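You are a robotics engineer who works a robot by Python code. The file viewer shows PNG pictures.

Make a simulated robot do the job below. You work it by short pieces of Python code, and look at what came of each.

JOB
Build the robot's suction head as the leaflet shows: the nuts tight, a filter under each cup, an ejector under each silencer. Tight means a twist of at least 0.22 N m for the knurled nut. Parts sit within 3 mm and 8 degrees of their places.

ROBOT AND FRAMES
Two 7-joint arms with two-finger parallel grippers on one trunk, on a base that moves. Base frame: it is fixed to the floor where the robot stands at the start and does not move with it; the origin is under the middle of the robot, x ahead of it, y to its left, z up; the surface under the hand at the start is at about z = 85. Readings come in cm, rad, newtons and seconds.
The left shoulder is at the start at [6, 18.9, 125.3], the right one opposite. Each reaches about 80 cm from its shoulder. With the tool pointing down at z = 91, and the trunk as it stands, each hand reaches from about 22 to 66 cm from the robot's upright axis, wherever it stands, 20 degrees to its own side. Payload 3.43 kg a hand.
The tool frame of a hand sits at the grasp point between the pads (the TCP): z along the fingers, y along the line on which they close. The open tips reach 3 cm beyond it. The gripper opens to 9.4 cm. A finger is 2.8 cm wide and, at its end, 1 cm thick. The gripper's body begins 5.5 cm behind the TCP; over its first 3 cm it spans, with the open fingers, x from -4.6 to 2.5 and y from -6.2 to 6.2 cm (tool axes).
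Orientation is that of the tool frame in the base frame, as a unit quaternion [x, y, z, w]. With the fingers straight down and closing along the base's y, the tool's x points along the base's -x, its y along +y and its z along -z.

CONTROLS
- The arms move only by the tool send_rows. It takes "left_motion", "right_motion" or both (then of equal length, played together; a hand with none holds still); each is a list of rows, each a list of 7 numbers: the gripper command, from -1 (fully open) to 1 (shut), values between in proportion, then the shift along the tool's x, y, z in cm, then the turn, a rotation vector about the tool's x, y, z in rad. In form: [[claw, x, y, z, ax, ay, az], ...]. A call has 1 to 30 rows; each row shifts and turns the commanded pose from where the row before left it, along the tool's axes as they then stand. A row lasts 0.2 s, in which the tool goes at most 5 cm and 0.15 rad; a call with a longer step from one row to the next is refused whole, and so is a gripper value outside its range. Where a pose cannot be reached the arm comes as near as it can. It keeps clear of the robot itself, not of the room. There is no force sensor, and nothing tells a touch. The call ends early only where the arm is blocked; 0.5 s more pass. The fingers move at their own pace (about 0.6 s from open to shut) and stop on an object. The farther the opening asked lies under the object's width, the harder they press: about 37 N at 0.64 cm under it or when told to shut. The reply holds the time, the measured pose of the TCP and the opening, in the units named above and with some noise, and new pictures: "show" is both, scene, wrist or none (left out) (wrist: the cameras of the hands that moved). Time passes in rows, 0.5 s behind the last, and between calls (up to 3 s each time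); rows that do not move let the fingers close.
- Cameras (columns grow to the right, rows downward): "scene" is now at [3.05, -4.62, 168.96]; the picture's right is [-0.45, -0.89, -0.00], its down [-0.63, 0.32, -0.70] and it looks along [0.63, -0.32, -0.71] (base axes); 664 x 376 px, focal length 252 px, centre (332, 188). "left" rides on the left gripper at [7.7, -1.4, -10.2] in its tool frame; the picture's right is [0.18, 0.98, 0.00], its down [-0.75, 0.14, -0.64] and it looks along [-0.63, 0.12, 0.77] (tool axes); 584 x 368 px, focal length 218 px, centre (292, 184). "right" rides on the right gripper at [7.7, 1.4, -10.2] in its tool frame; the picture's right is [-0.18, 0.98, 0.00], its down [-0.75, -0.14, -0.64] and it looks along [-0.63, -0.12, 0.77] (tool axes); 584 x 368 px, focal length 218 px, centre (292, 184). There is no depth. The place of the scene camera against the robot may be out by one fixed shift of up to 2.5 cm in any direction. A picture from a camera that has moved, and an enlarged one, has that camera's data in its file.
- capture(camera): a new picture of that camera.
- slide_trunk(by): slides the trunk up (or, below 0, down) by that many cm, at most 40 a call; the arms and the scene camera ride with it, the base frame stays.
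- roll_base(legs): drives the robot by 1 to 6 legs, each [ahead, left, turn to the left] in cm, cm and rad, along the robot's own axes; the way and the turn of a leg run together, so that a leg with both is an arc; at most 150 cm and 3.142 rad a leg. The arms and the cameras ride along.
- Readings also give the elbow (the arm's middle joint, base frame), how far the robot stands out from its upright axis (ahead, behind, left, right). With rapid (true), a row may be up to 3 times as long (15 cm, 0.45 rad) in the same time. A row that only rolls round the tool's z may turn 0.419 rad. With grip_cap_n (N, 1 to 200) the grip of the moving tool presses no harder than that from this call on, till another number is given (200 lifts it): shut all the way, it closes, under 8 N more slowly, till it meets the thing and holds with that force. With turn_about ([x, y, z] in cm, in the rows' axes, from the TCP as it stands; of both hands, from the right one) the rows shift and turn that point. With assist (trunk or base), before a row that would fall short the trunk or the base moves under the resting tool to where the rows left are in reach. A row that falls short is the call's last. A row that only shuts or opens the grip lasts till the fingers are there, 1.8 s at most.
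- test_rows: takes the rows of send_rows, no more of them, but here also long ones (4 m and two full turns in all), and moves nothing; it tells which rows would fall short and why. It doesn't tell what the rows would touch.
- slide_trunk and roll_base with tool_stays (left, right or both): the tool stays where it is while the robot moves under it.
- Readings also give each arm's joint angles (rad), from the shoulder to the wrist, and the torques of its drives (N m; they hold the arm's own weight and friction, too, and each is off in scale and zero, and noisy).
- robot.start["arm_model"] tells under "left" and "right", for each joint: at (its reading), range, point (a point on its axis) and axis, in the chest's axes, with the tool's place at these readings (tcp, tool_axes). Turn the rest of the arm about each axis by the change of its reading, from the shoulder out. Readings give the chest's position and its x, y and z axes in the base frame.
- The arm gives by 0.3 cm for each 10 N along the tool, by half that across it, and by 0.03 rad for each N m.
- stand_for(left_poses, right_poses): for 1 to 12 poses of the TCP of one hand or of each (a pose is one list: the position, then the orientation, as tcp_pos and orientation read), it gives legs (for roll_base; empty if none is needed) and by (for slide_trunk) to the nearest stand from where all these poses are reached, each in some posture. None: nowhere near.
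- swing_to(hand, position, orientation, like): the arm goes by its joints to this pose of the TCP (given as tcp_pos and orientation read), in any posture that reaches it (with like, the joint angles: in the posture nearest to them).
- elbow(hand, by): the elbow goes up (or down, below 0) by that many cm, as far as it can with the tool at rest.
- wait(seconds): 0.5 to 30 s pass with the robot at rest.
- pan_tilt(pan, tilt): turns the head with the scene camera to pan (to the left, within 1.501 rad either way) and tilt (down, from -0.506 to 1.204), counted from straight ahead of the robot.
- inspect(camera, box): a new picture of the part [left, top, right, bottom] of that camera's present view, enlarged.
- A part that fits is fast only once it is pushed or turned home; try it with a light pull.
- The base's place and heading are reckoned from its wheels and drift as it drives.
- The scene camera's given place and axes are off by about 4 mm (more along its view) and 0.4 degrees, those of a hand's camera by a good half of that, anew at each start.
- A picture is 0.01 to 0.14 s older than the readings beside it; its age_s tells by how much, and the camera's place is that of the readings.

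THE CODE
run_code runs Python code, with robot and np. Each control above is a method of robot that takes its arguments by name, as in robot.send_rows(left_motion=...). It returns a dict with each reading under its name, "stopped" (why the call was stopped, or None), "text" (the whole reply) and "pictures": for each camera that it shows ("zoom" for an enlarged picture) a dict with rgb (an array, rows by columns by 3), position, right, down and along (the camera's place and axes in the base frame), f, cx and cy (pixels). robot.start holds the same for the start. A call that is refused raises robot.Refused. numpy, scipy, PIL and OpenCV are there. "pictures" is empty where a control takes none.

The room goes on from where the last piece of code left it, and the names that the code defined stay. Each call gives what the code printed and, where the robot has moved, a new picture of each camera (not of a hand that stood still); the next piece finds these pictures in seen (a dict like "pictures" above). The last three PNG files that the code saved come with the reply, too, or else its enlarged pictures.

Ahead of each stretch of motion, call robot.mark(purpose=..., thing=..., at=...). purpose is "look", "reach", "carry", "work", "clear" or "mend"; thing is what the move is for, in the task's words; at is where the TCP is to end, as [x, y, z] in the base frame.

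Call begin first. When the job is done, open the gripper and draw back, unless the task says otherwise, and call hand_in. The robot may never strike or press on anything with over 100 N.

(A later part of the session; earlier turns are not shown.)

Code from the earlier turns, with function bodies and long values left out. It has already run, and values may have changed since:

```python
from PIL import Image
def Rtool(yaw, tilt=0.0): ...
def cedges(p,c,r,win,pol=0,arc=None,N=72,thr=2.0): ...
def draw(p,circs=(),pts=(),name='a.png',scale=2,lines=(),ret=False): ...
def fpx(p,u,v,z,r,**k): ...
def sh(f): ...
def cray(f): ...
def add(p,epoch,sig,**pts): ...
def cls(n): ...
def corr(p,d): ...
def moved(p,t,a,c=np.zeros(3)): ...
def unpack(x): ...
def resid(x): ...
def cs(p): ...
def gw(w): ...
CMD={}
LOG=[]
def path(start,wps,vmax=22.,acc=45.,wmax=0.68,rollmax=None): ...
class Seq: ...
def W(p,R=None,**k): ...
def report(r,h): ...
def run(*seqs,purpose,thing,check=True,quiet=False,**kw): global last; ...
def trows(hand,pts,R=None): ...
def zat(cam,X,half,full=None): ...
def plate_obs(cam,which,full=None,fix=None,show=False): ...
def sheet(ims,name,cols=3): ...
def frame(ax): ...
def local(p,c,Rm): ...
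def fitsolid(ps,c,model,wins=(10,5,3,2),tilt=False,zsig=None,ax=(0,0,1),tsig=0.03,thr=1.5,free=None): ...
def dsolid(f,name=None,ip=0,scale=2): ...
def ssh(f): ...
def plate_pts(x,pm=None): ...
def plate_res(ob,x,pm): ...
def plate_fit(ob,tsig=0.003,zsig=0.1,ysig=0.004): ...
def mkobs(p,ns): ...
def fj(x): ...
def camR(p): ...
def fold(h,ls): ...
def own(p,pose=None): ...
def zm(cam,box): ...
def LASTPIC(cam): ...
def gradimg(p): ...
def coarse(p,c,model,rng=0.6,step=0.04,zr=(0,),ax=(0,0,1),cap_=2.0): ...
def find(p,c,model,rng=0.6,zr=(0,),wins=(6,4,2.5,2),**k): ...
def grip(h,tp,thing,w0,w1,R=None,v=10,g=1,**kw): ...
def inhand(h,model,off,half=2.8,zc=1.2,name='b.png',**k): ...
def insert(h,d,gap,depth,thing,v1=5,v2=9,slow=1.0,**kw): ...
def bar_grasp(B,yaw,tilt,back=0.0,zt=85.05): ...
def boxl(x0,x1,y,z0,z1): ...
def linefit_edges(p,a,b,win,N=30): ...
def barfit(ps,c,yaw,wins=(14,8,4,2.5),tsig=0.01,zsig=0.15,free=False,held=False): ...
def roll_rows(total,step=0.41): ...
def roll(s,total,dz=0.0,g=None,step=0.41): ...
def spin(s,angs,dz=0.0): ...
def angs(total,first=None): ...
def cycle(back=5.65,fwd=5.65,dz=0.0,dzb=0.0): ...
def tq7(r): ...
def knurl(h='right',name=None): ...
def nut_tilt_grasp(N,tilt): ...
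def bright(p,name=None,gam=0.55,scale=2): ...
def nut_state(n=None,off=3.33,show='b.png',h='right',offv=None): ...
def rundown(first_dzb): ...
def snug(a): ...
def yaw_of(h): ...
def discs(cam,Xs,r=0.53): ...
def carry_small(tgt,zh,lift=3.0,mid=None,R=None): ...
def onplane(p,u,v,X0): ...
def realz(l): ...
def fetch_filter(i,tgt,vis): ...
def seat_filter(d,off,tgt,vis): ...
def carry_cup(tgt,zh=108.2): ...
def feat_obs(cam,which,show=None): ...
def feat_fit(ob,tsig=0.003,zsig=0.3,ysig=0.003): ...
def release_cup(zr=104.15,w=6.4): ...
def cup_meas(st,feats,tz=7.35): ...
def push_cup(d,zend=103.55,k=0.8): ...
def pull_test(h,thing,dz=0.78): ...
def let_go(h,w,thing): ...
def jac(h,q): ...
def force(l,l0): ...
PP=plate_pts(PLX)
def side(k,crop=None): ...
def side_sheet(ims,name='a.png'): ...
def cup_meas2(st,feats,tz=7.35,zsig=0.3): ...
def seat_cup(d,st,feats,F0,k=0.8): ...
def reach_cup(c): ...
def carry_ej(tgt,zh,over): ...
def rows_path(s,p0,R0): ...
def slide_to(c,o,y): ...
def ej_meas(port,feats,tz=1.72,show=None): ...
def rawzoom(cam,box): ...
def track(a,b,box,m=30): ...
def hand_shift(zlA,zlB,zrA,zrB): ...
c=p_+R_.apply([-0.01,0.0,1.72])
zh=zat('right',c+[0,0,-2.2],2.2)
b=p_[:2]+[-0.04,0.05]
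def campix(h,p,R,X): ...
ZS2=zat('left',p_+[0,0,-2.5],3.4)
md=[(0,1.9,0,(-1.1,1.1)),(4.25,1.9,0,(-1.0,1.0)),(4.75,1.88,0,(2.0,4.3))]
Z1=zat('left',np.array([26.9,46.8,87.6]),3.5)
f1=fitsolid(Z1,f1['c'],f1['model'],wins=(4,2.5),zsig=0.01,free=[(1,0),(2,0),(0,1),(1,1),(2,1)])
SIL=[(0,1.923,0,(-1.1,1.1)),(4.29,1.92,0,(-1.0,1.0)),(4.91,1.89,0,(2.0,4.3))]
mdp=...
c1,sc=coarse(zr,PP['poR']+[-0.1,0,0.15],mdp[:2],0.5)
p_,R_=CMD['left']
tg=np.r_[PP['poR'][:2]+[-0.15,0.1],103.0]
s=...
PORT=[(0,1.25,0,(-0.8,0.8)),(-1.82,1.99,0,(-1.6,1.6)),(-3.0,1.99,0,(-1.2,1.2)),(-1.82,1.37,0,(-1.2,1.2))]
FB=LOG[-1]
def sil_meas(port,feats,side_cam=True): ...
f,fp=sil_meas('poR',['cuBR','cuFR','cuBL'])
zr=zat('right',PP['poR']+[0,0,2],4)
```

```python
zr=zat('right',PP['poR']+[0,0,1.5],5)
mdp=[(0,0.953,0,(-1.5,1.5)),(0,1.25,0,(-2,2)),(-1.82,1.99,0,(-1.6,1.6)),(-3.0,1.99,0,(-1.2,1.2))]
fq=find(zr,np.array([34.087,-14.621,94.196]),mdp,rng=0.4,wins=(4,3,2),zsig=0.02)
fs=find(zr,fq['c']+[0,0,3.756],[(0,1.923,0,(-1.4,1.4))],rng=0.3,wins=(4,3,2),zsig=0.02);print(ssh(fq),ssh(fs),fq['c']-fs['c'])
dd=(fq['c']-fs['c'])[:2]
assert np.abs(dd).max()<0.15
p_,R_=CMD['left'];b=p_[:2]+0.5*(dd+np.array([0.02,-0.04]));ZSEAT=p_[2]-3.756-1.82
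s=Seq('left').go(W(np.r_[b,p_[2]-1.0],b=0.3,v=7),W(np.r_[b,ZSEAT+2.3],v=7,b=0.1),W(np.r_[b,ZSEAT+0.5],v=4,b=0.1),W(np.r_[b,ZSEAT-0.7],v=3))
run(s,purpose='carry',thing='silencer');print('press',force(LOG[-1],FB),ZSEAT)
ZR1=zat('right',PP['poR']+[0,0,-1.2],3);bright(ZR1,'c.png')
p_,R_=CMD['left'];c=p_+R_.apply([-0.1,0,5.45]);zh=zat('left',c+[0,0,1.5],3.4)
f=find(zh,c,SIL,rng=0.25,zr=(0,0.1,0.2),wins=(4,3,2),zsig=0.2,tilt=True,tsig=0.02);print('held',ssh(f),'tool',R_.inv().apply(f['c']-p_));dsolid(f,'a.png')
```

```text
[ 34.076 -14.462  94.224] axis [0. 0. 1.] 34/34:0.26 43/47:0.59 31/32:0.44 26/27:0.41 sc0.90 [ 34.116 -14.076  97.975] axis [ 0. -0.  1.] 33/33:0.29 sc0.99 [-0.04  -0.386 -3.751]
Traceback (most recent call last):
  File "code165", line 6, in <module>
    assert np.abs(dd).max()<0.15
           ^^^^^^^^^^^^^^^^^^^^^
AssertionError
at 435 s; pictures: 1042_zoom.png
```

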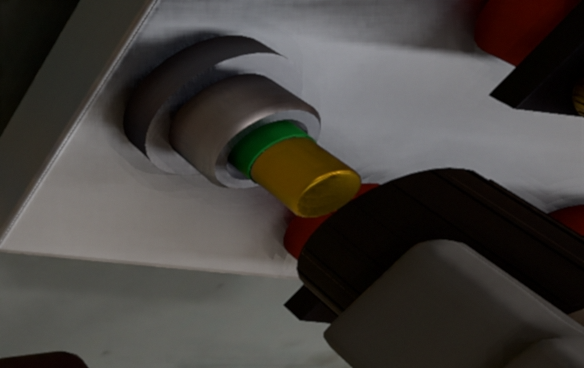

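```python
SIL=[(0,1.90,0,(-1.1,1.1)),(4.29*0.988,1.897,0,(-1.0,1.0)),(4.91*0.988,1.867,0,(2.0,4.3))]
p_,R_=CMD['left'];c=p_+R_.apply([-0.03,0,5.26]);zh=zat('left',c+[0,0,2.3],3.4)
f=find(zh,c,SIL,rng=0.25,wins=(4,3,2),zsig=0.05,tilt=True,tsig=0.02);print('held',ssh(f),'tool',R_.inv().apply(f['c']-p_),fp['c']-f['c'])
TZS=R_.inv().apply(f['c']-p_)
b=p_[:2]+[0.10,-0.04];ZSEAT=p_[2]-3.97-1.82
s=Seq('left').go(W(np.r_[b,p_[2]-1.0],b=0.3,v=7),W(np.r_[b,ZSEAT+2.3],v=7,b=0.1),W(np.r_[b,ZSEAT+0.5],v=4,b=0.1),W(np.r_[b,ZSEAT-0.7],v=3))
run(s,purpose='carry',thing='silencer');print('press',force(LOG[-1],FB),ZSEAT)
ZR1=zat('right',PP['poR']+[0,0,-1.2],3);bright(ZR1,'c.png')
p_,R_=CMD['left'];c=p_+R_.apply(TZS);zh=zat('left',c+[0,0,1.5],3.4)
f=find(zh,c,SIL,rng=0.25,zr=(0,0.1,0.2),wins=(4,3,2),zsig=0.2,tilt=True,tsig=0.02);print('held',ssh(f),'tool',R_.inv().apply(f['c']-p_));dsolid(f,'a.png')
```

```text
held [ 34.187 -14.494  97.728] axis [ 0.001 -0.001  1.   ] 26/26:0.45 24/24:0.18 26/26:0.29 sc1.00 tool [-0.03  -0.014  5.272] [ 0.108 -0.024 -3.942]
left t=436.6 stopped: None tcp [ 34.311 -14.498  97.4  ] err [0.055 0.022 0.89 ] roterr [-0.001 -0.003  0.001] w 3.63 q [-0.867  0.843  0.302  1.496  0.003  0.499  0.866] tq [-0.76 -6.37 -3.15 -2.05  0.07 -0.56  0.11] chest z 125.89
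press [ -5.538   2.816 -11.395  -1.088  -1.394   0.023] 97.21000000000001
held [ 34.281 -14.541  91.24 ] axis [0.002 0.001 1.   ] 25/25:0.36 24/24:0.21 16/16:0.45 sc0.91 tool [-0.025 -0.021  5.27 ]
at 437 s; pictures: scene, left, c.png, a.png
```

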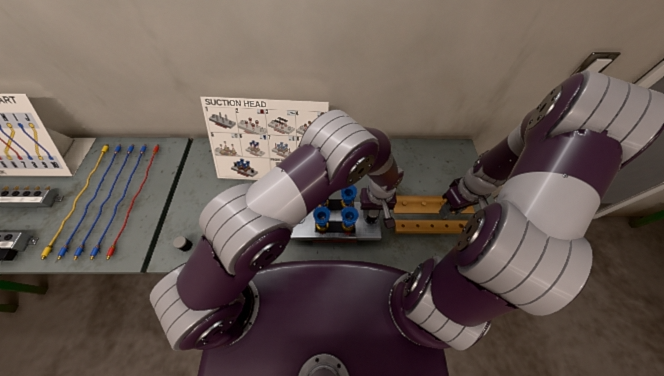

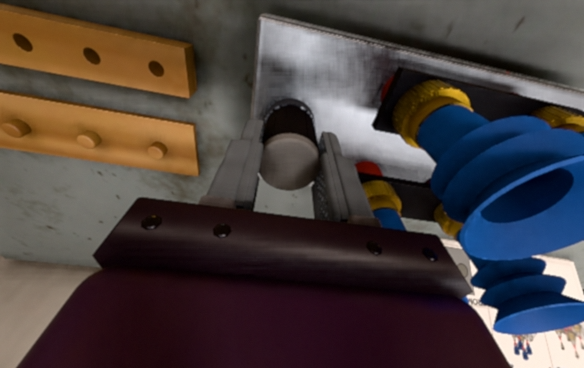

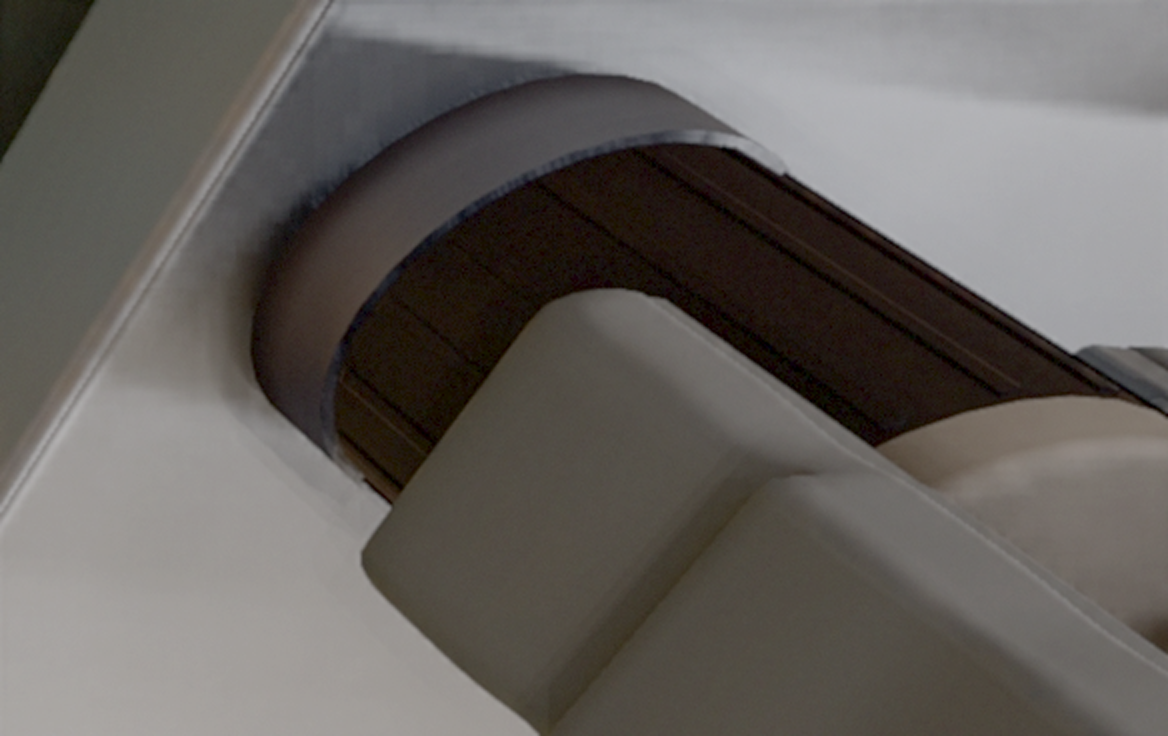

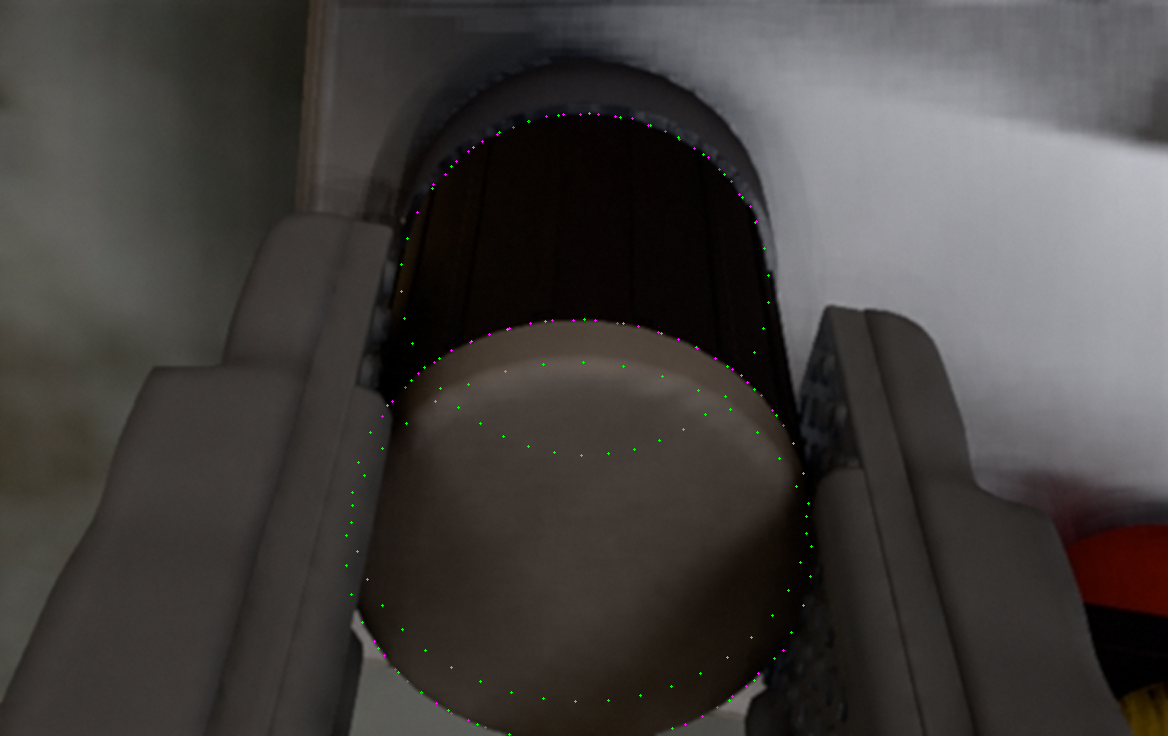

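```python
def sil_gap(cam,X,c0=None):
    z=zat(cam,X+[0,0,-1.2],3)
    fq=find(z,X,[(-1.82,1.99,0,(-1.3,1.3)),(-3.0,1.99,0,(-1.2,1.2))],rng=0.4,wins=(3,2),zsig=0.02)
    return z
BOXR=[425,105,523,167]
zr1=rawzoom('right',BOXR);BOXL=[241,88,339,150];zl1=rawzoom('left',BOXL)
p_,R_=CMD['left']
run(Seq('left').go(W(np.r_[p_[:2],97.40],v=3)),purpose='work',thing='silencer');print('pull',force(LOG[-1],FB))
zr2=rawzoom('right',BOXR);zl2=rawzoom('left',BOXL)
Image.fromarray(np.hstack([bright(z,gam=0.45,scale=2)[:,250:920] for z in (zr1,zr2)])).save('a.png')
Image.fromarray(np.vstack([bright(z,gam=0.45,scale=2)[:400] for z in (zl1,zl2)])).save('b.png')
```

```text
left t=437.3 stopped: None tcp [ 34.325 -14.499  97.4  ] err [0.069 0.021 0.   ] roterr [-0.002 -0.001  0.001] w 3.63 q [-0.867  0.833  0.305  1.504  0.003  0.494  0.866] tq [  0.42 -13.86  -7.79  -4.86   0.05   0.13   0.04] chest z 125.93
pull [-1.639  2.645  5.598 -0.58  -0.082 -0.051]
at 437 s; pictures: scene, a.png, b.png
```

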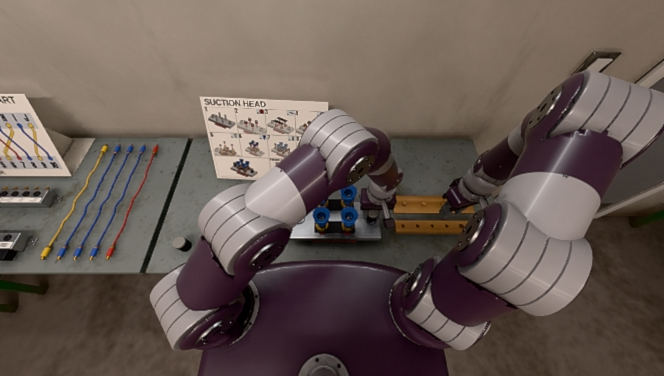

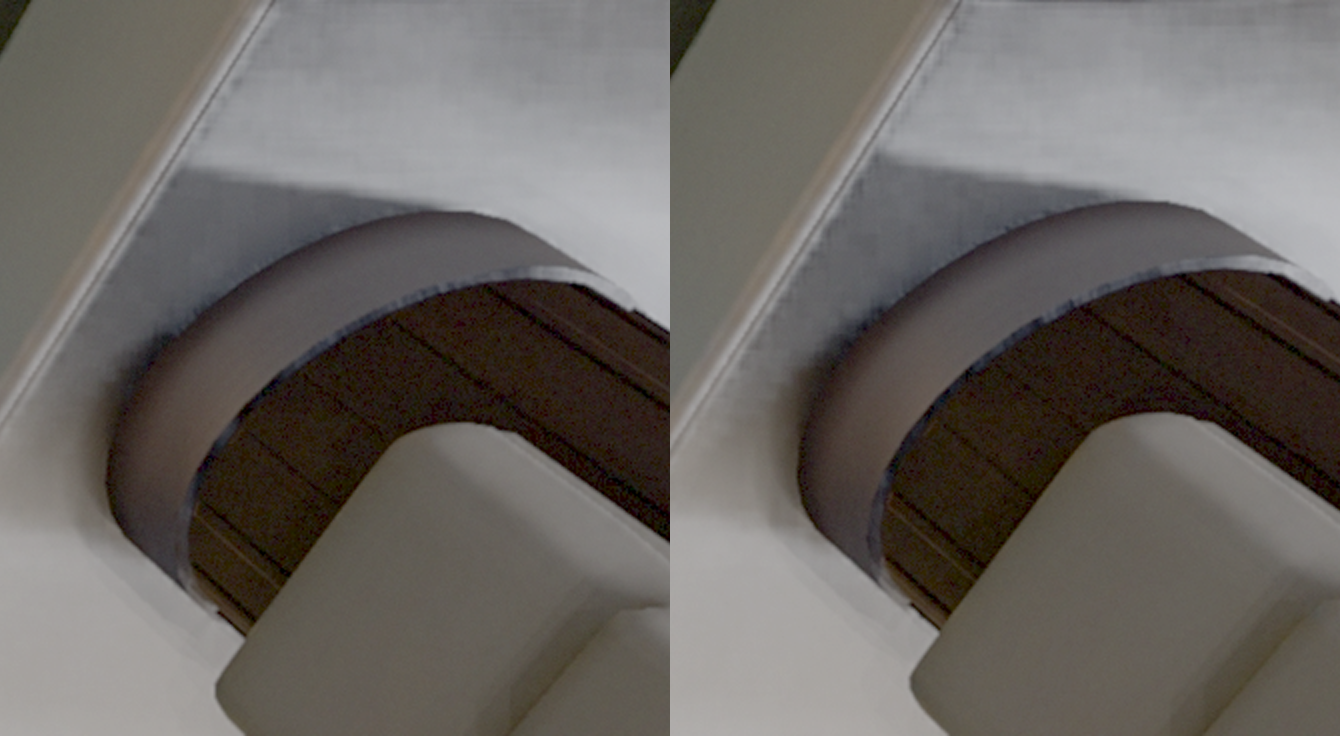

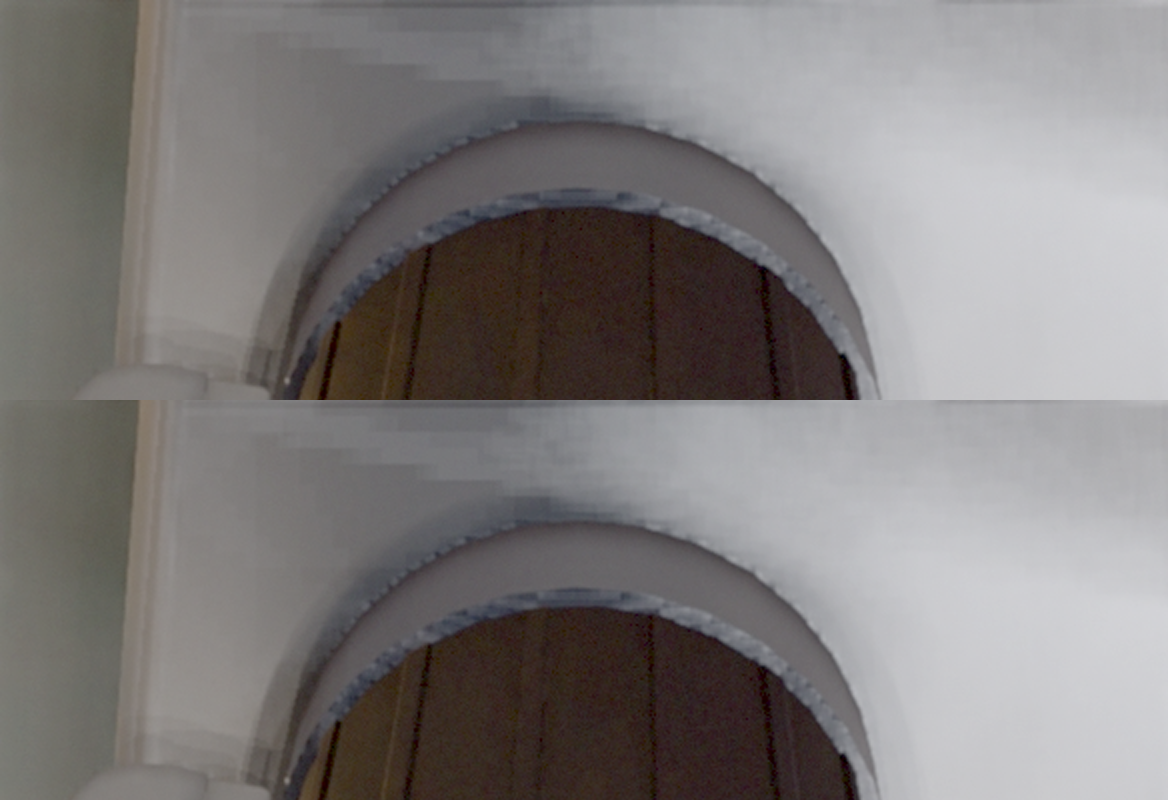

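```python
Lp=LOG[-1]
let_go('left',5.4,'silencer');print('pull was',force(Lp,LOG[-1]))
zr3=rawzoom('right',BOXR);zl3=rawzoom('left',BOXL)
print('port in left cam',track(zl2,zl3,(400,100,800,260),30))
Image.fromarray(np.hstack([bright(z,gam=0.45,scale=2)[:,250:920] for z in (zr2,zr3)])).save('a.png')
Image.fromarray(np.vstack([bright(z,gam=0.45,scale=2)[:400] for z in (zl2,zl3)])).save('b.png')
print([ (l['pic']['position']-l['cmd'][0]).round(2) for l in LOG[-4:]])
```

```text
left t=438.2 stopped: None tcp [ 34.34  -14.592  97.56 ] err [ 0.083 -0.072  0.16 ] roterr [-0.003  0.001  0.001] w 5.36 q [-0.867  0.831  0.304  1.504  0.005  0.501  0.866] tq [ -0.19 -11.79  -6.58  -4.23  -0.05  -0.09   0.12] chest z 125.97
pull was [ 1.242  0.99   4.927 -0.265  0.672 -0.085]
port in left cam (array([  1.152, -13.263], dtype=float32), 0.5900977253913879)
[array([-7.74, -1.4 , 10.36]), array([-7.66, -1.34, 10.99]), array([-7.64, -1.35, 10.11]), array([-7.57, -1.6 , 10.33])]
at 438 s; pictures: scene, left, a.png, b.png
```

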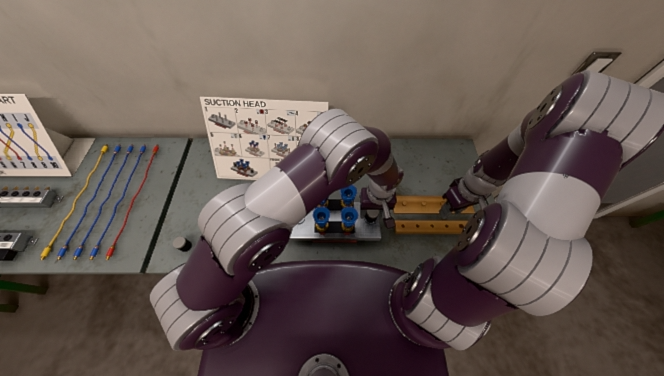

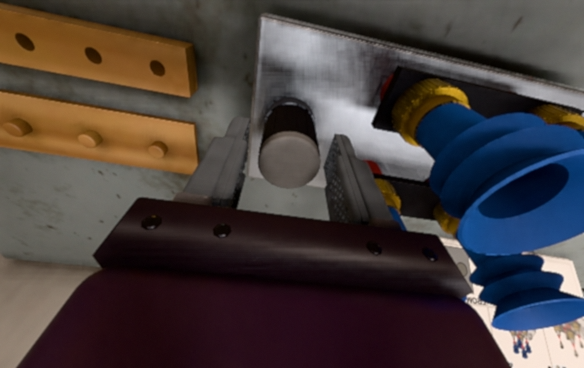

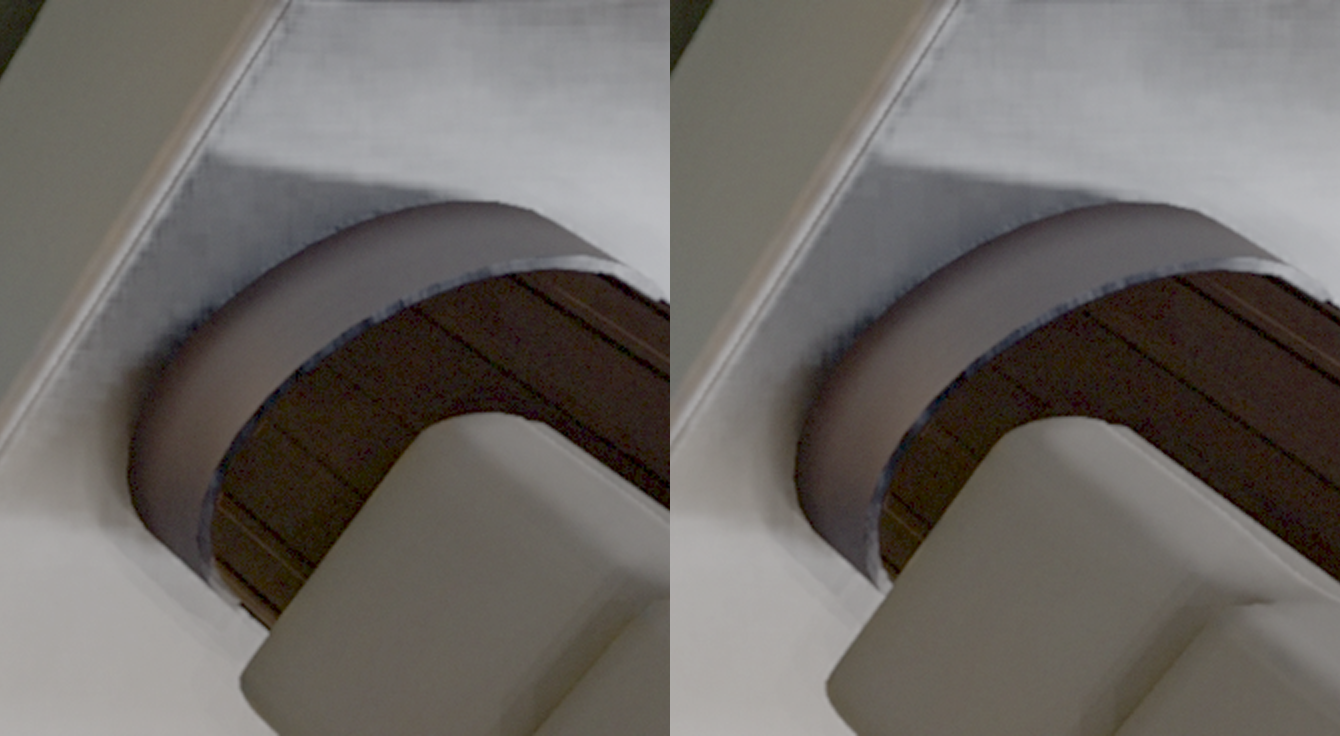

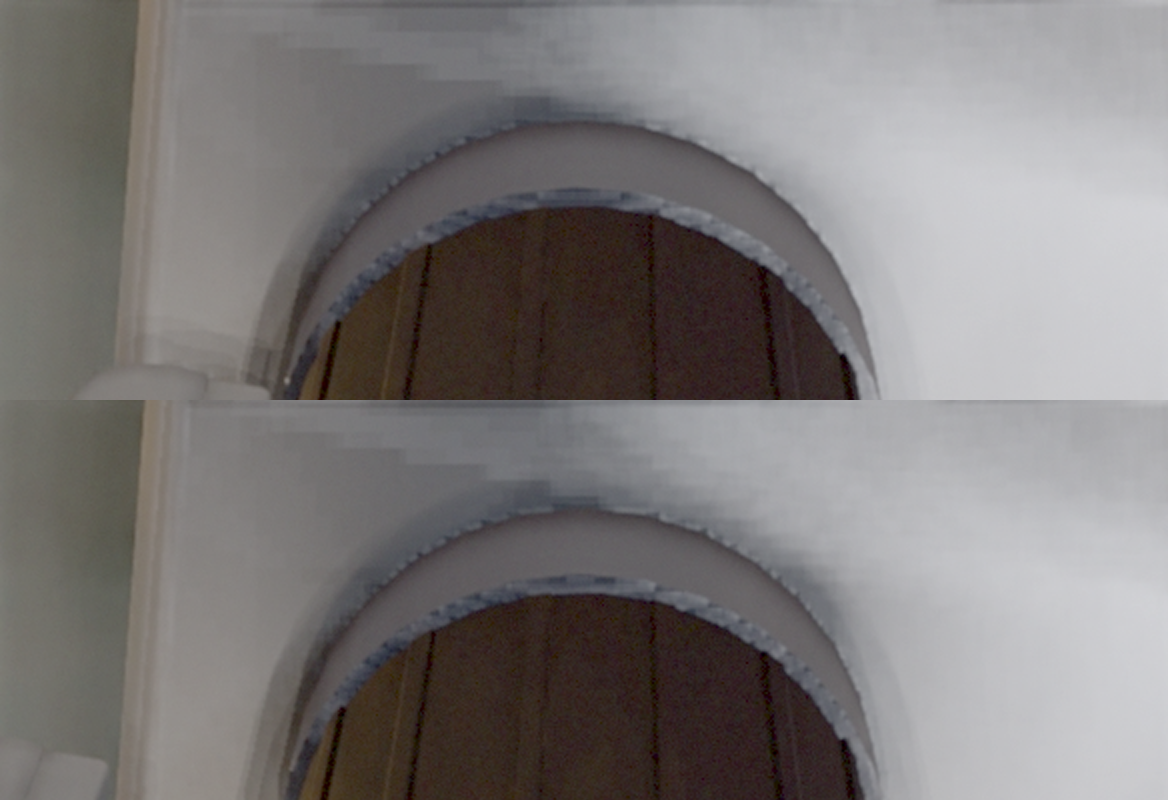

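```python
p_,R_=CMD['left'];tp=np.array([26.86,46.82,90.5])
s=Seq('left').go(W(np.r_[p_[:2],108.8],b=3,v=16),W([33.5,8,108.3],b=4,g=gw(5.6)),W(tp+[0,0,9],b=4),W(tp,v=10)).hold(1).hold(1,g=1)
print(rows_path(s,p_,R_).round(1))
r=run(s,purpose='reach',thing='silencer');assert 3.5<r['left_grip_width']<3.85
p_,R_=CMD['left'];c=p_+R_.apply([-0.03,0,5.27]);zh=zat('left',c+[0,0,2.3],3.4)
f=find(zh,c,SIL,rng=0.35,wins=(4,3,2),zsig=0.05,tilt=True,tsig=0.02);print('held',ssh(f),'tool',R_.inv().apply(f['c']-p_));dsolid(f,'a.png')
zr=zat('right',PP['poR']+[0,0,0],4);bright(zr,'c.png')
```

```text
[[ 34.3 -14.5  98.3  -0.1]
 [ 34.3 -14.5 100.8  -0.1]
 [ 34.3 -14.5 104.   -0.1]
 [ 34.3 -14.3 107.1  -0.1]
 [ 34.2 -11.5 108.7  -0.2]
 [ 34.   -7.2 108.6  -0.2]
 [ 33.9  -2.9 108.5  -0.2]
 [ 33.7   1.4 108.4  -0.2]
 [ 33.6   5.7 108.3  -0.2]
 [ 33.1   9.9 107.8  -0.2]
 [ 32.5  14.1 106.9  -0.2]
 [ 31.7  18.3 106.   -0.2]
 [ 31.   22.4 105.   -0.2]
 [ 30.3  26.5 104.1  -0.2]
 [ 29.6  30.7 103.2  -0.2]
 [ 28.9  34.8 102.2  -0.2]
 [ 28.2  39.  101.3  -0.2]
 [ 27.5  43.1 100.3  -0.2]
 [ 27.1  45.7  98.9  -0.2]
 [ 26.9  46.6  97.2  -0.2]
 [ 26.9  46.8  95.3  -0.2]
 [ 26.9  46.8  93.3  -0.2]
 [ 26.9  46.8  91.4  -0.2]
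 [ 26.9  46.8  90.5  -0.2]
 [ 26.9  46.8  90.5  -0.2]
 [ 26.9  46.8  90.5   1. ]]
left t=444.8 stopped: None tcp [26.896 46.827 90.29 ] err [ 0.036  0.007 -0.21 ] roterr [-0.008 -0.001 -0.001] w 3.68 q [ 0.932  0.764  0.574  1.648  0.033  0.161 -0.962] tq [  0.64 -10.87  -5.49  -1.81   0.05  -0.11   0.09] chest z 125.39
held [26.888 46.806 85.349] axis [ 0.001 -0.001  1.   ] 26/26:0.28 23/23:0.19 26/26:0.27 sc0.98 tool [-0.028 -0.014  5.151]
at 445 s; pictures: scene, left, a.png, c.png
```

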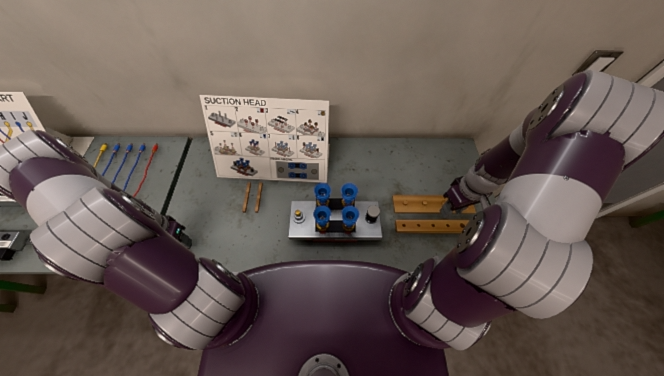

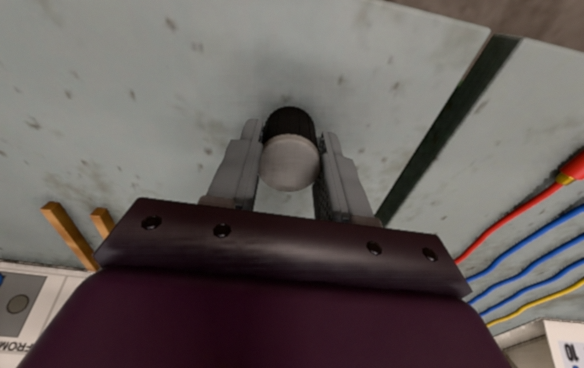

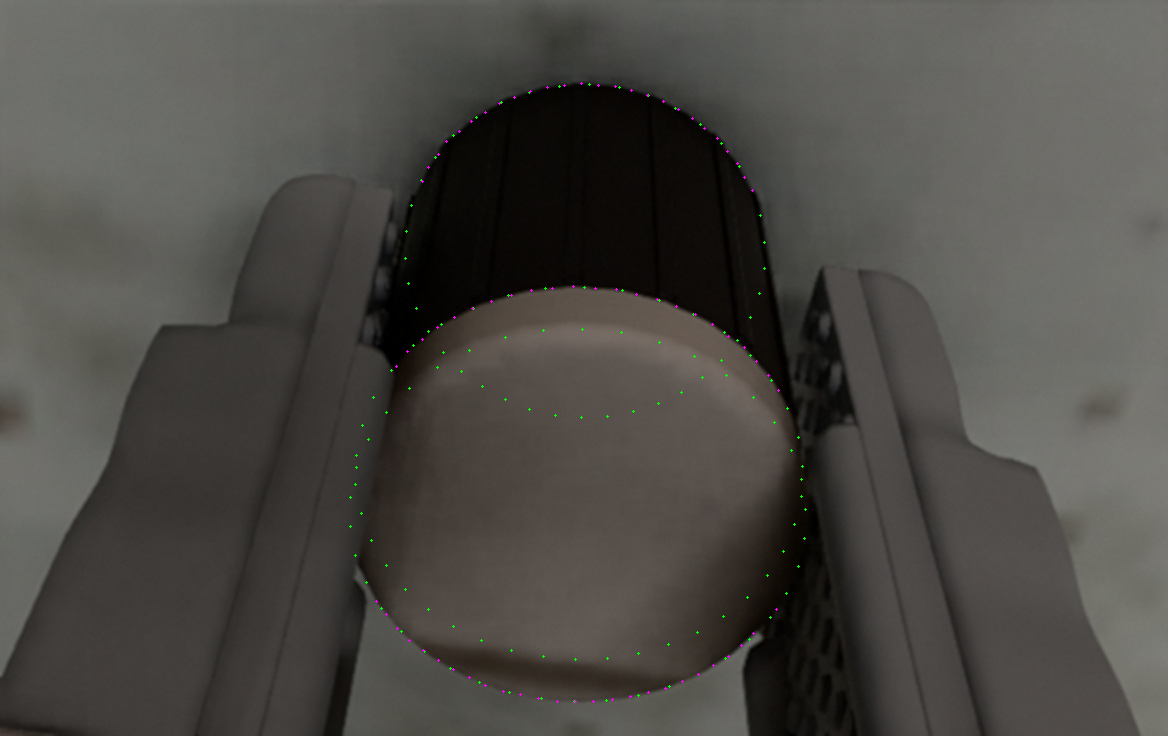

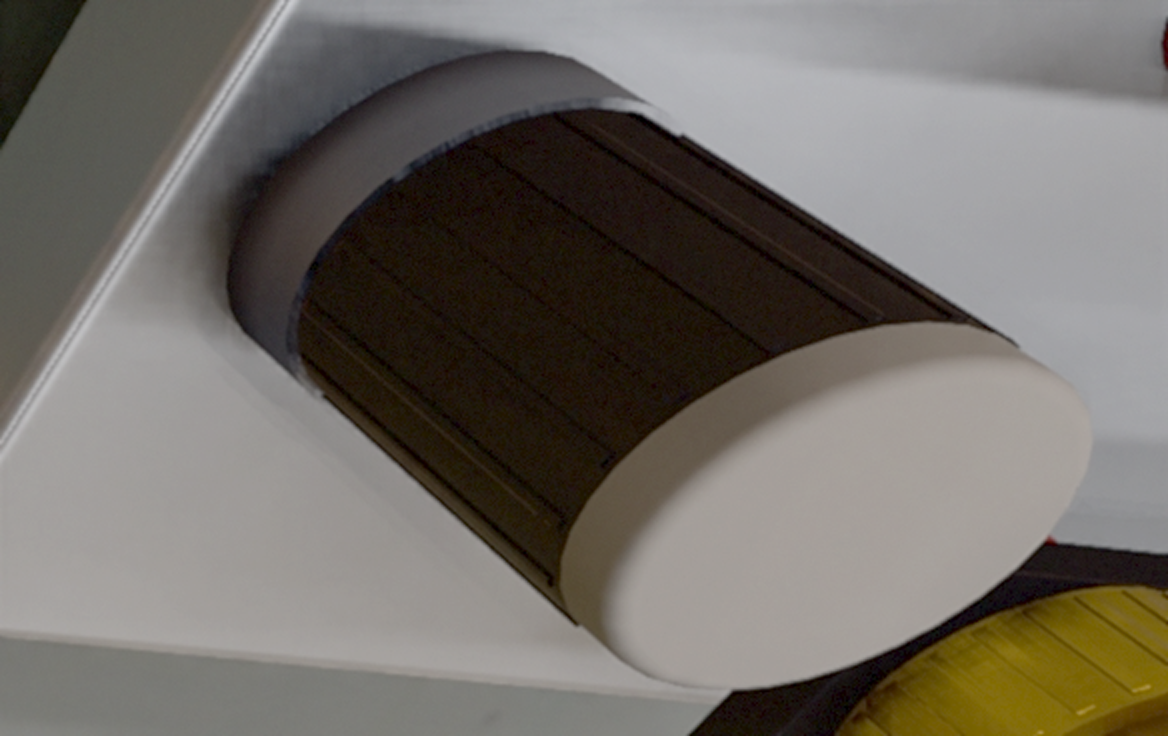

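```python
TZS=R_.inv().apply(f['c']-p_)
p_,R_=CMD['left'];tg=np.r_[PP['poL'][:2]+[-0.05,0.03],102.8]
s=Seq('left').go(W(p_+[0,0,5],b=3,v=14),W(tg+[-1.2,7,2.6],b=5),W(tg+[0,0,2.4],b=1.5),W(tg,v=8))
print(rows_path(s,p_,R_).round(1))
r=run(s,purpose='carry',thing='silencer');FB=LOG[-1]
def sil_meas(port,feats):
    ob=feat_obs('left',feats);pts,x=feat_fit(ob)
    p_,R_=CMD['left'];c=p_+R_.apply(TZS);zh=zat('left',c+[0,0,2.3],3.4)
    f=find(zh,c,SIL,rng=0.25,wins=(4,3,2),zsig=0.05,tilt=True,tsig=0.02);print('held',ssh(f),'tool',R_.inv().apply(f['c']-p_));dsolid(f,'a.png')
    zp=zat('left',pts[port]+[0,0,-1],2.5);fp=find(zp,pts[port],PORT,rng=0.3,wins=(4,3,2),zsig=0.05);print('port',ssh(fp),'from cups',pts[port]);dsolid(fp,'b.png')
    print('port - bottom',fp['c']-f['c']);return f,fp
f,fp=sil_meas('poL',['cuBL','cuFL','cuBR'])
zr=zat('right',PP['poL']+[0,0,2],5);bright(zr,'c.png')
```

```text
[[ 26.9  46.8  91.4   1. ]
 [ 26.9  46.7  93.8   1. ]
 [ 27.3  44.8  96.1   1. ]
 [ 28.1  40.9  97.4   1. ]
 [ 28.9  36.8  98.7   1. ]
 [ 29.7  32.8 100.    1. ]
 [ 30.5  28.7 101.3   1. ]
 [ 31.4  24.7 102.6   1. ]
 [ 32.2  20.6 103.9   1. ]
 [ 33.   16.5 105.    1. ]
 [ 33.7  12.4 105.3   1. ]
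 [ 34.2   9.7 105.    1. ]
 [ 34.3   9.  103.7   1. ]
 [ 34.3   9.  102.8   1. ]]
left t=448.6 stopped: None tcp [ 34.421   9.2   102.82 ] err [0.117 0.15  0.02 ] roterr [-0.003 -0.003  0.001] w 3.68 q [-0.332  0.318  0.52   2.026  0.012  0.274  0.321] tq [ 0.1  -8.15 -5.49 -2.82 -0.13 -0.06  0.14] chest z 125.37
cuBL 0.75 [ 37.866   1.371 102.15 ] r=1.301 rms=0.25 n=53 | [ 37.861   1.374 103.025] r=2.419 rms=0.22 n=41 |  2
cuFL 0.96 [ 30.465   1.378 102.15 ] r=1.302 rms=0.19 n=72 | [ 30.487   1.37  103.025] r=2.446 rms=0.41 n=63 |  2
cuBR 0.73 [ 37.816  -6.38  102.15 ] r=1.302 rms=0.28 n=51 | [ 37.816  -6.381 103.025] r=2.408 rms=0.16 n=45 |  2
plate [34.33  -2.773 98.199] [-2.563  3.935  5.749] mrad rms 0.48
held [34.351  9.03  97.64 ] axis [0.001 0.    1.   ] 25/26:0.46 23/23:0.29 23/25:0.41 sc0.96 tool [-0.048 -0.02   5.16 ]
port [34.334  9.039 93.832] axis [ 0. -0.  1.] 16/16:0.57 38/38:0.46 26/28:0.64 28/28:0.80 sc0.97 from cups [34.335  9.044 93.845]
port - bottom [-0.018  0.009 -3.808]
at 449 s; pictures: scene, left, a.png, b.png, c.png
```

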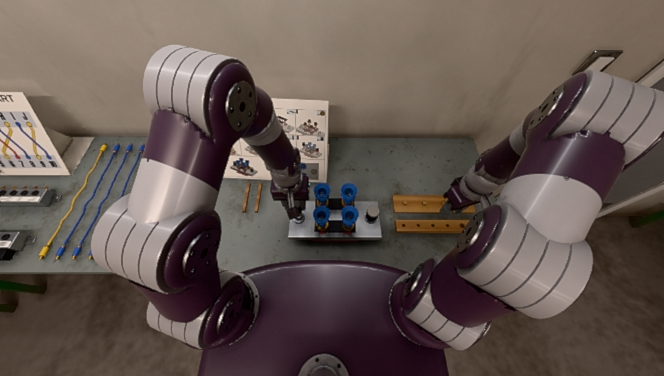

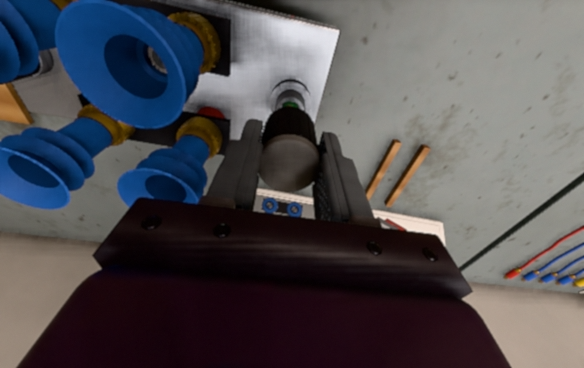

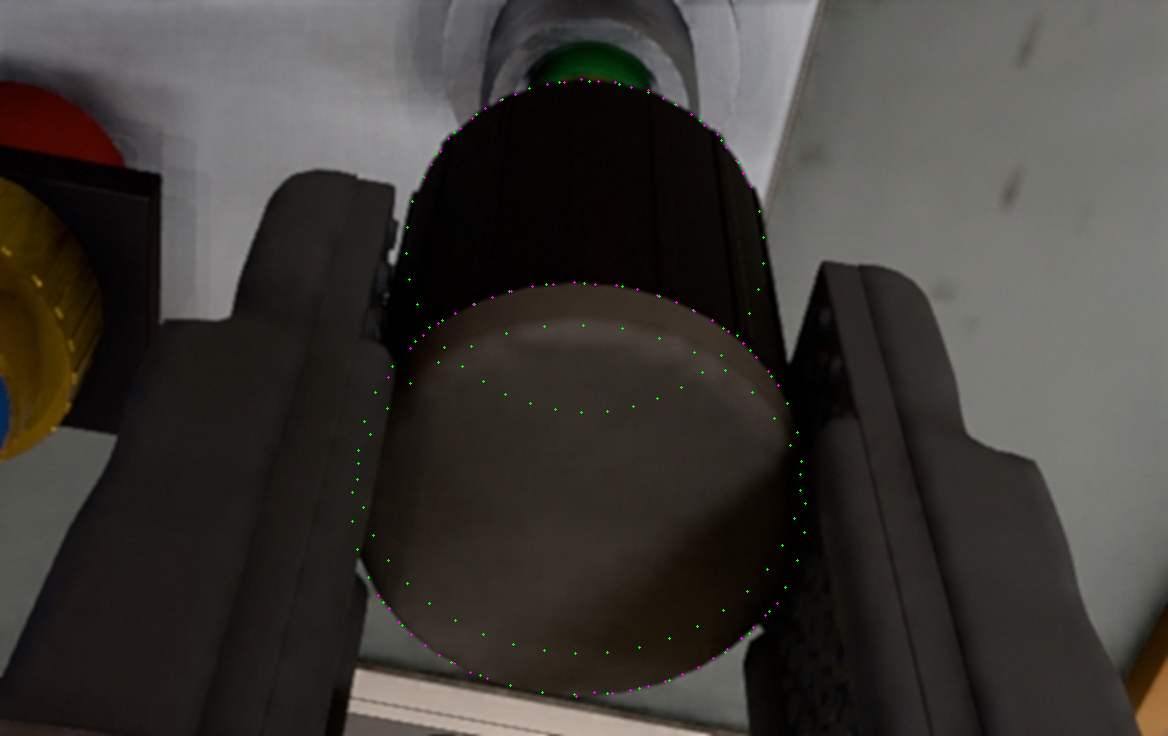

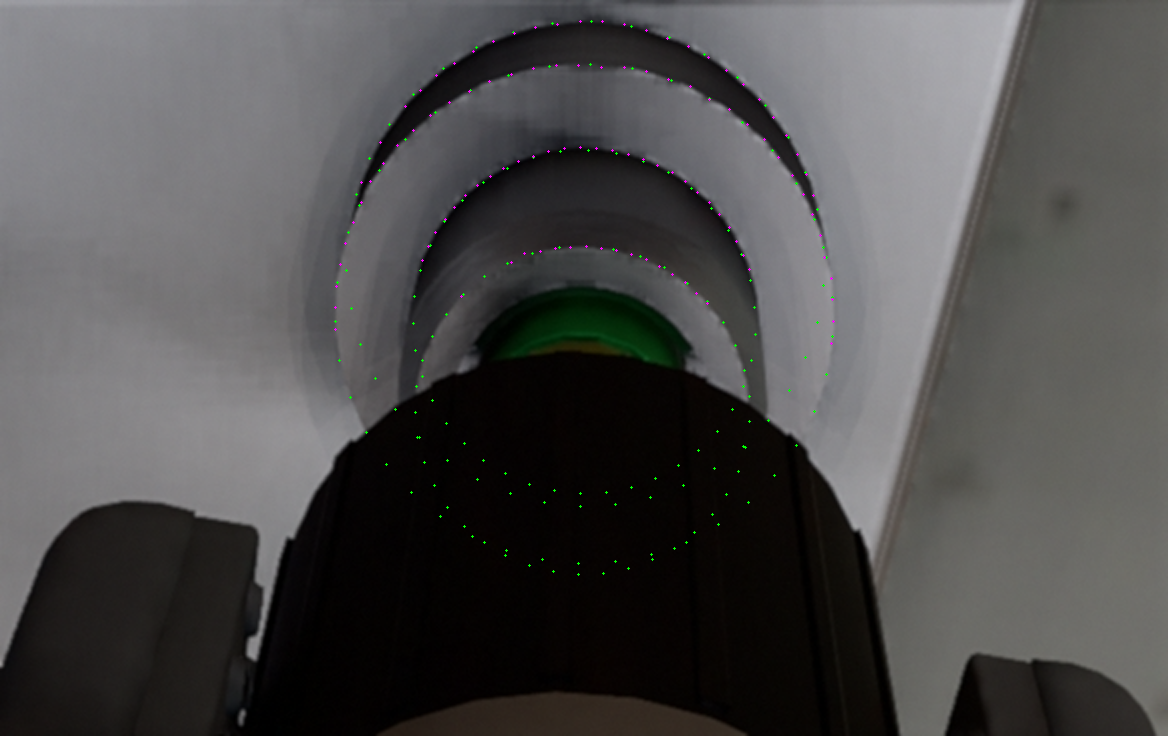

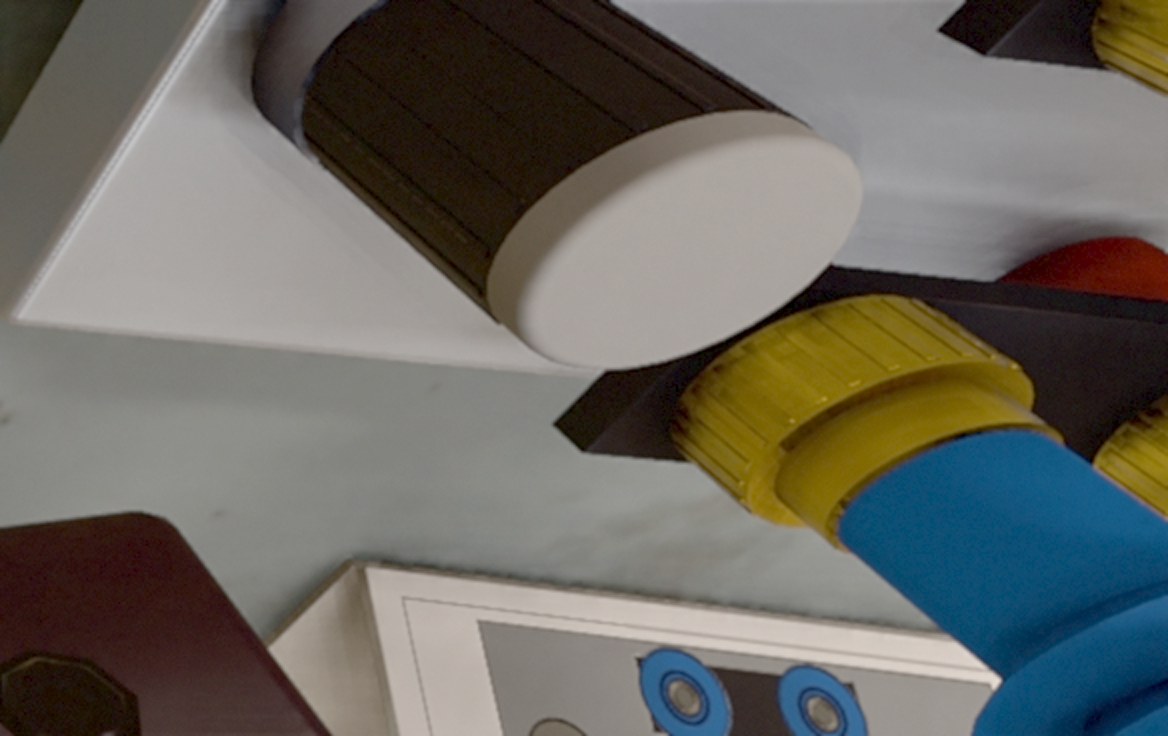

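```python
p_,R_=CMD['left'];b=p_[:2]+[-0.02,0.01];ZSEAT=p_[2]-3.836-1.82
s=Seq('left').go(W(np.r_[b,ZSEAT+2.3],v=7,b=0.1),W(np.r_[b,ZSEAT+0.5],v=4,b=0.1),W(np.r_[b,ZSEAT-0.7],v=3))
run(s,purpose='carry',thing='silencer');print('press',force(LOG[-1],FB),ZSEAT)
zl1=rawzoom('left',BOXL)
run(Seq('left').go(W(np.r_[b,ZSEAT+0.18],v=3)),purpose='work',thing='silencer');print('pull',force(LOG[-1],FB))
zl2=rawzoom('left',BOXL)
print('port in left cam',track(zl1,zl2,(400,100,800,260),30))
Image.fromarray(np.vstack([bright(z,gam=0.45,scale=2)[:400] for z in (zl1,zl2)])).save('b.png')
```

```text
left t=450.5 stopped: None tcp [34.282  9.238 97.25 ] err [-0.002  0.178  0.806] roterr [-0.001 -0.003  0.001] w 3.68 q [-0.332  0.499  0.586  1.936  0.017  0.119  0.314] tq [-0.33 -3.36 -1.65 -1.   -0.04 -0.37  0.19] chest z 125.98
press [ -4.283  -0.229 -15.363  -0.374  -1.07    0.053] 97.144
left t=451.2 stopped: None tcp [34.296  9.237 97.25 ] err [ 0.012  0.177 -0.074] roterr [-0.002 -0.001  0.001] w 3.68 q [-0.332  0.49   0.586  1.943  0.021  0.119  0.314] tq [  0.33 -10.06  -5.8   -2.02  -0.12  -0.14   0.15] chest z 125.69
pull [-4.775  2.433  6.931 -0.531 -1.051  0.012]
port in left cam (array([ 0.694, -0.157], dtype=float32), 0.9503704309463501)
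at 451 s; pictures: scene, left, b.png
```

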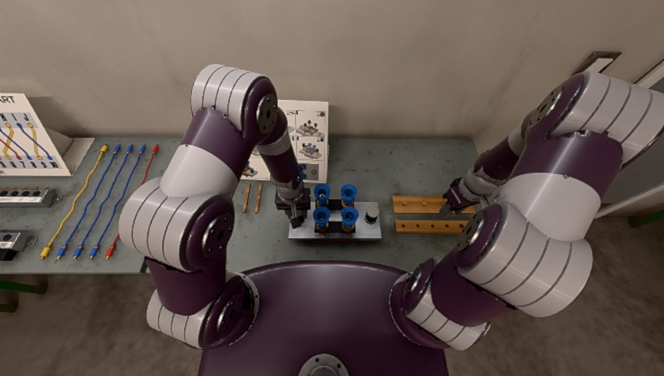

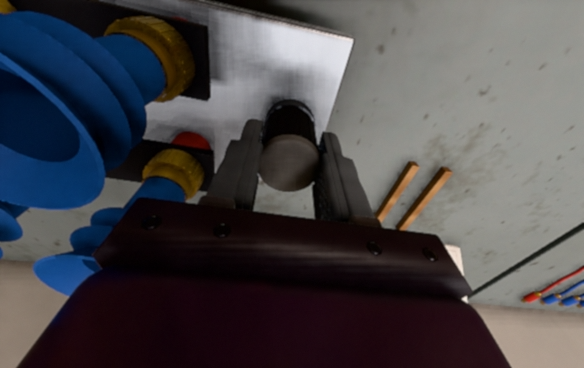

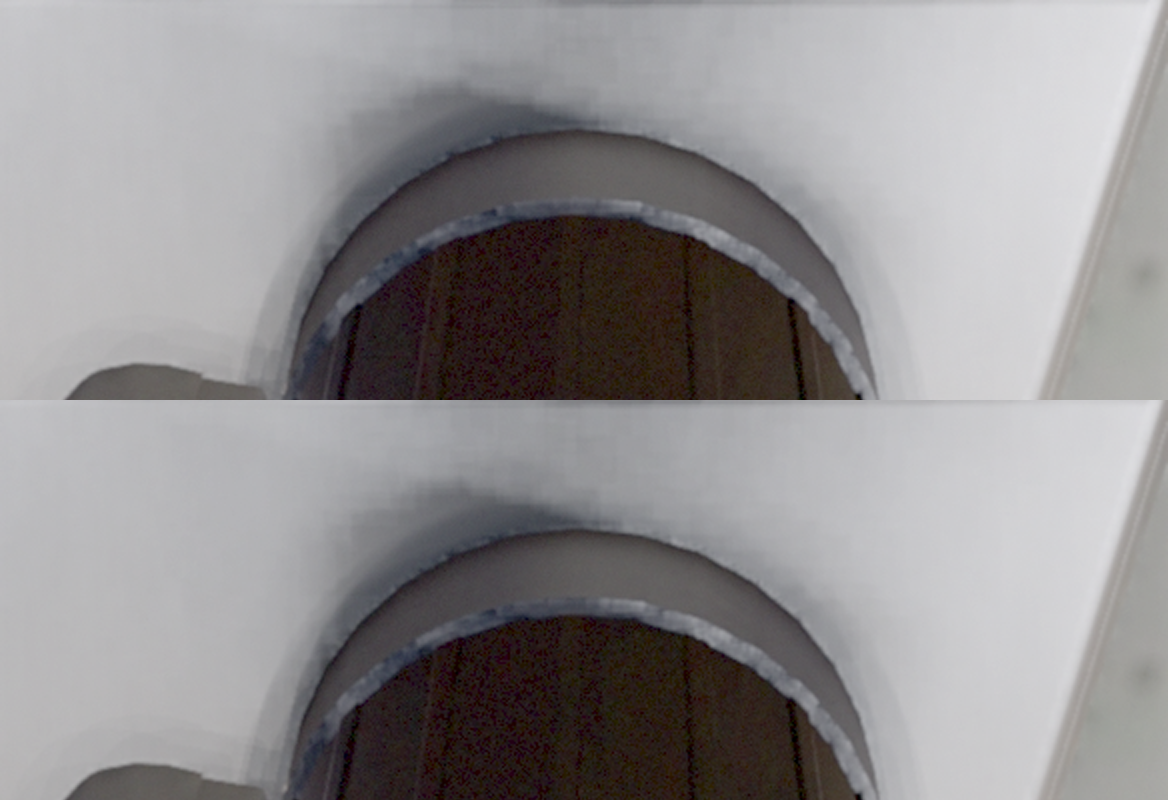

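```python
Lp=LOG[-1]
let_go('left',5.4,'silencer');print('pull was',force(Lp,LOG[-1]))
zl3=rawzoom('left',BOXL);print('port in left cam',track(zl2,zl3,(400,100,800,260),30))
p_,R_=CMD['left']
s=Seq('left').go(W(p_+[0,0,6],b=2.5,v=14),W([32,30,105],Rtool(-0.35),g=-1))
print(rows_path(s,p_,R_).round(1))
r=run(s,purpose='clear',thing='silencer')
zs=zat('scene',PP['stBL']+[-4,-4,0],14);bright(zs,'a.png',gam=0.7)
z=robot.inspect(camera='left',box=[0,70,220,260])['pictures']['zoom'];bright(z,'b.png')
z=robot.inspect(camera='right',box=[380,60,584,260])['pictures']['zoom'];bright(z,'c.png')
```

```text
left t=452.0 stopped: None tcp [34.344  9.212 97.28 ] err [ 0.06   0.153 -0.044] roterr [-0.002 -0.001  0.001] w 5.4 q [-0.332  0.49   0.586  1.943  0.016  0.122  0.318] tq [ 0.2  -8.61 -5.21 -1.95  0.02 -0.08  0.06] chest z 125.73
pull was [-1.061  0.487  4.451  1.713 -0.864  0.099]
port in left cam (array([-7.976, -7.755], dtype=float32), 0.7666782736778259)
[[ 34.3   9.1  98.2  -0.1]
 [ 34.3   9.1 100.6  -0.1]
 [ 34.2  10.1 103.1  -1. ]
 [ 33.8  13.9 103.7  -1. ]
 [ 33.3  18.2 104.1  -1. ]
 [ 32.8  22.5 104.4  -1. ]
 [ 32.4  26.6 104.7  -1. ]
 [ 32.1  29.1 104.9  -1. ]
 [ 32.   30.  105.   -1. ]]
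left t=454.2 stopped: None tcp [ 31.953  30.036 104.91 ] err [-0.047  0.036 -0.09 ] roterr [-0.003 -0.005  0.001] w 9.37 q [ 0.41   0.234  0.524  2.1    0.023  0.281 -0.782] tq [-0.45 -7.36 -5.26 -2.7   0.01 -0.12  0.04] chest z 125.76
at 454 s; pictures: scene, left, a.png, b.png, c.png
```

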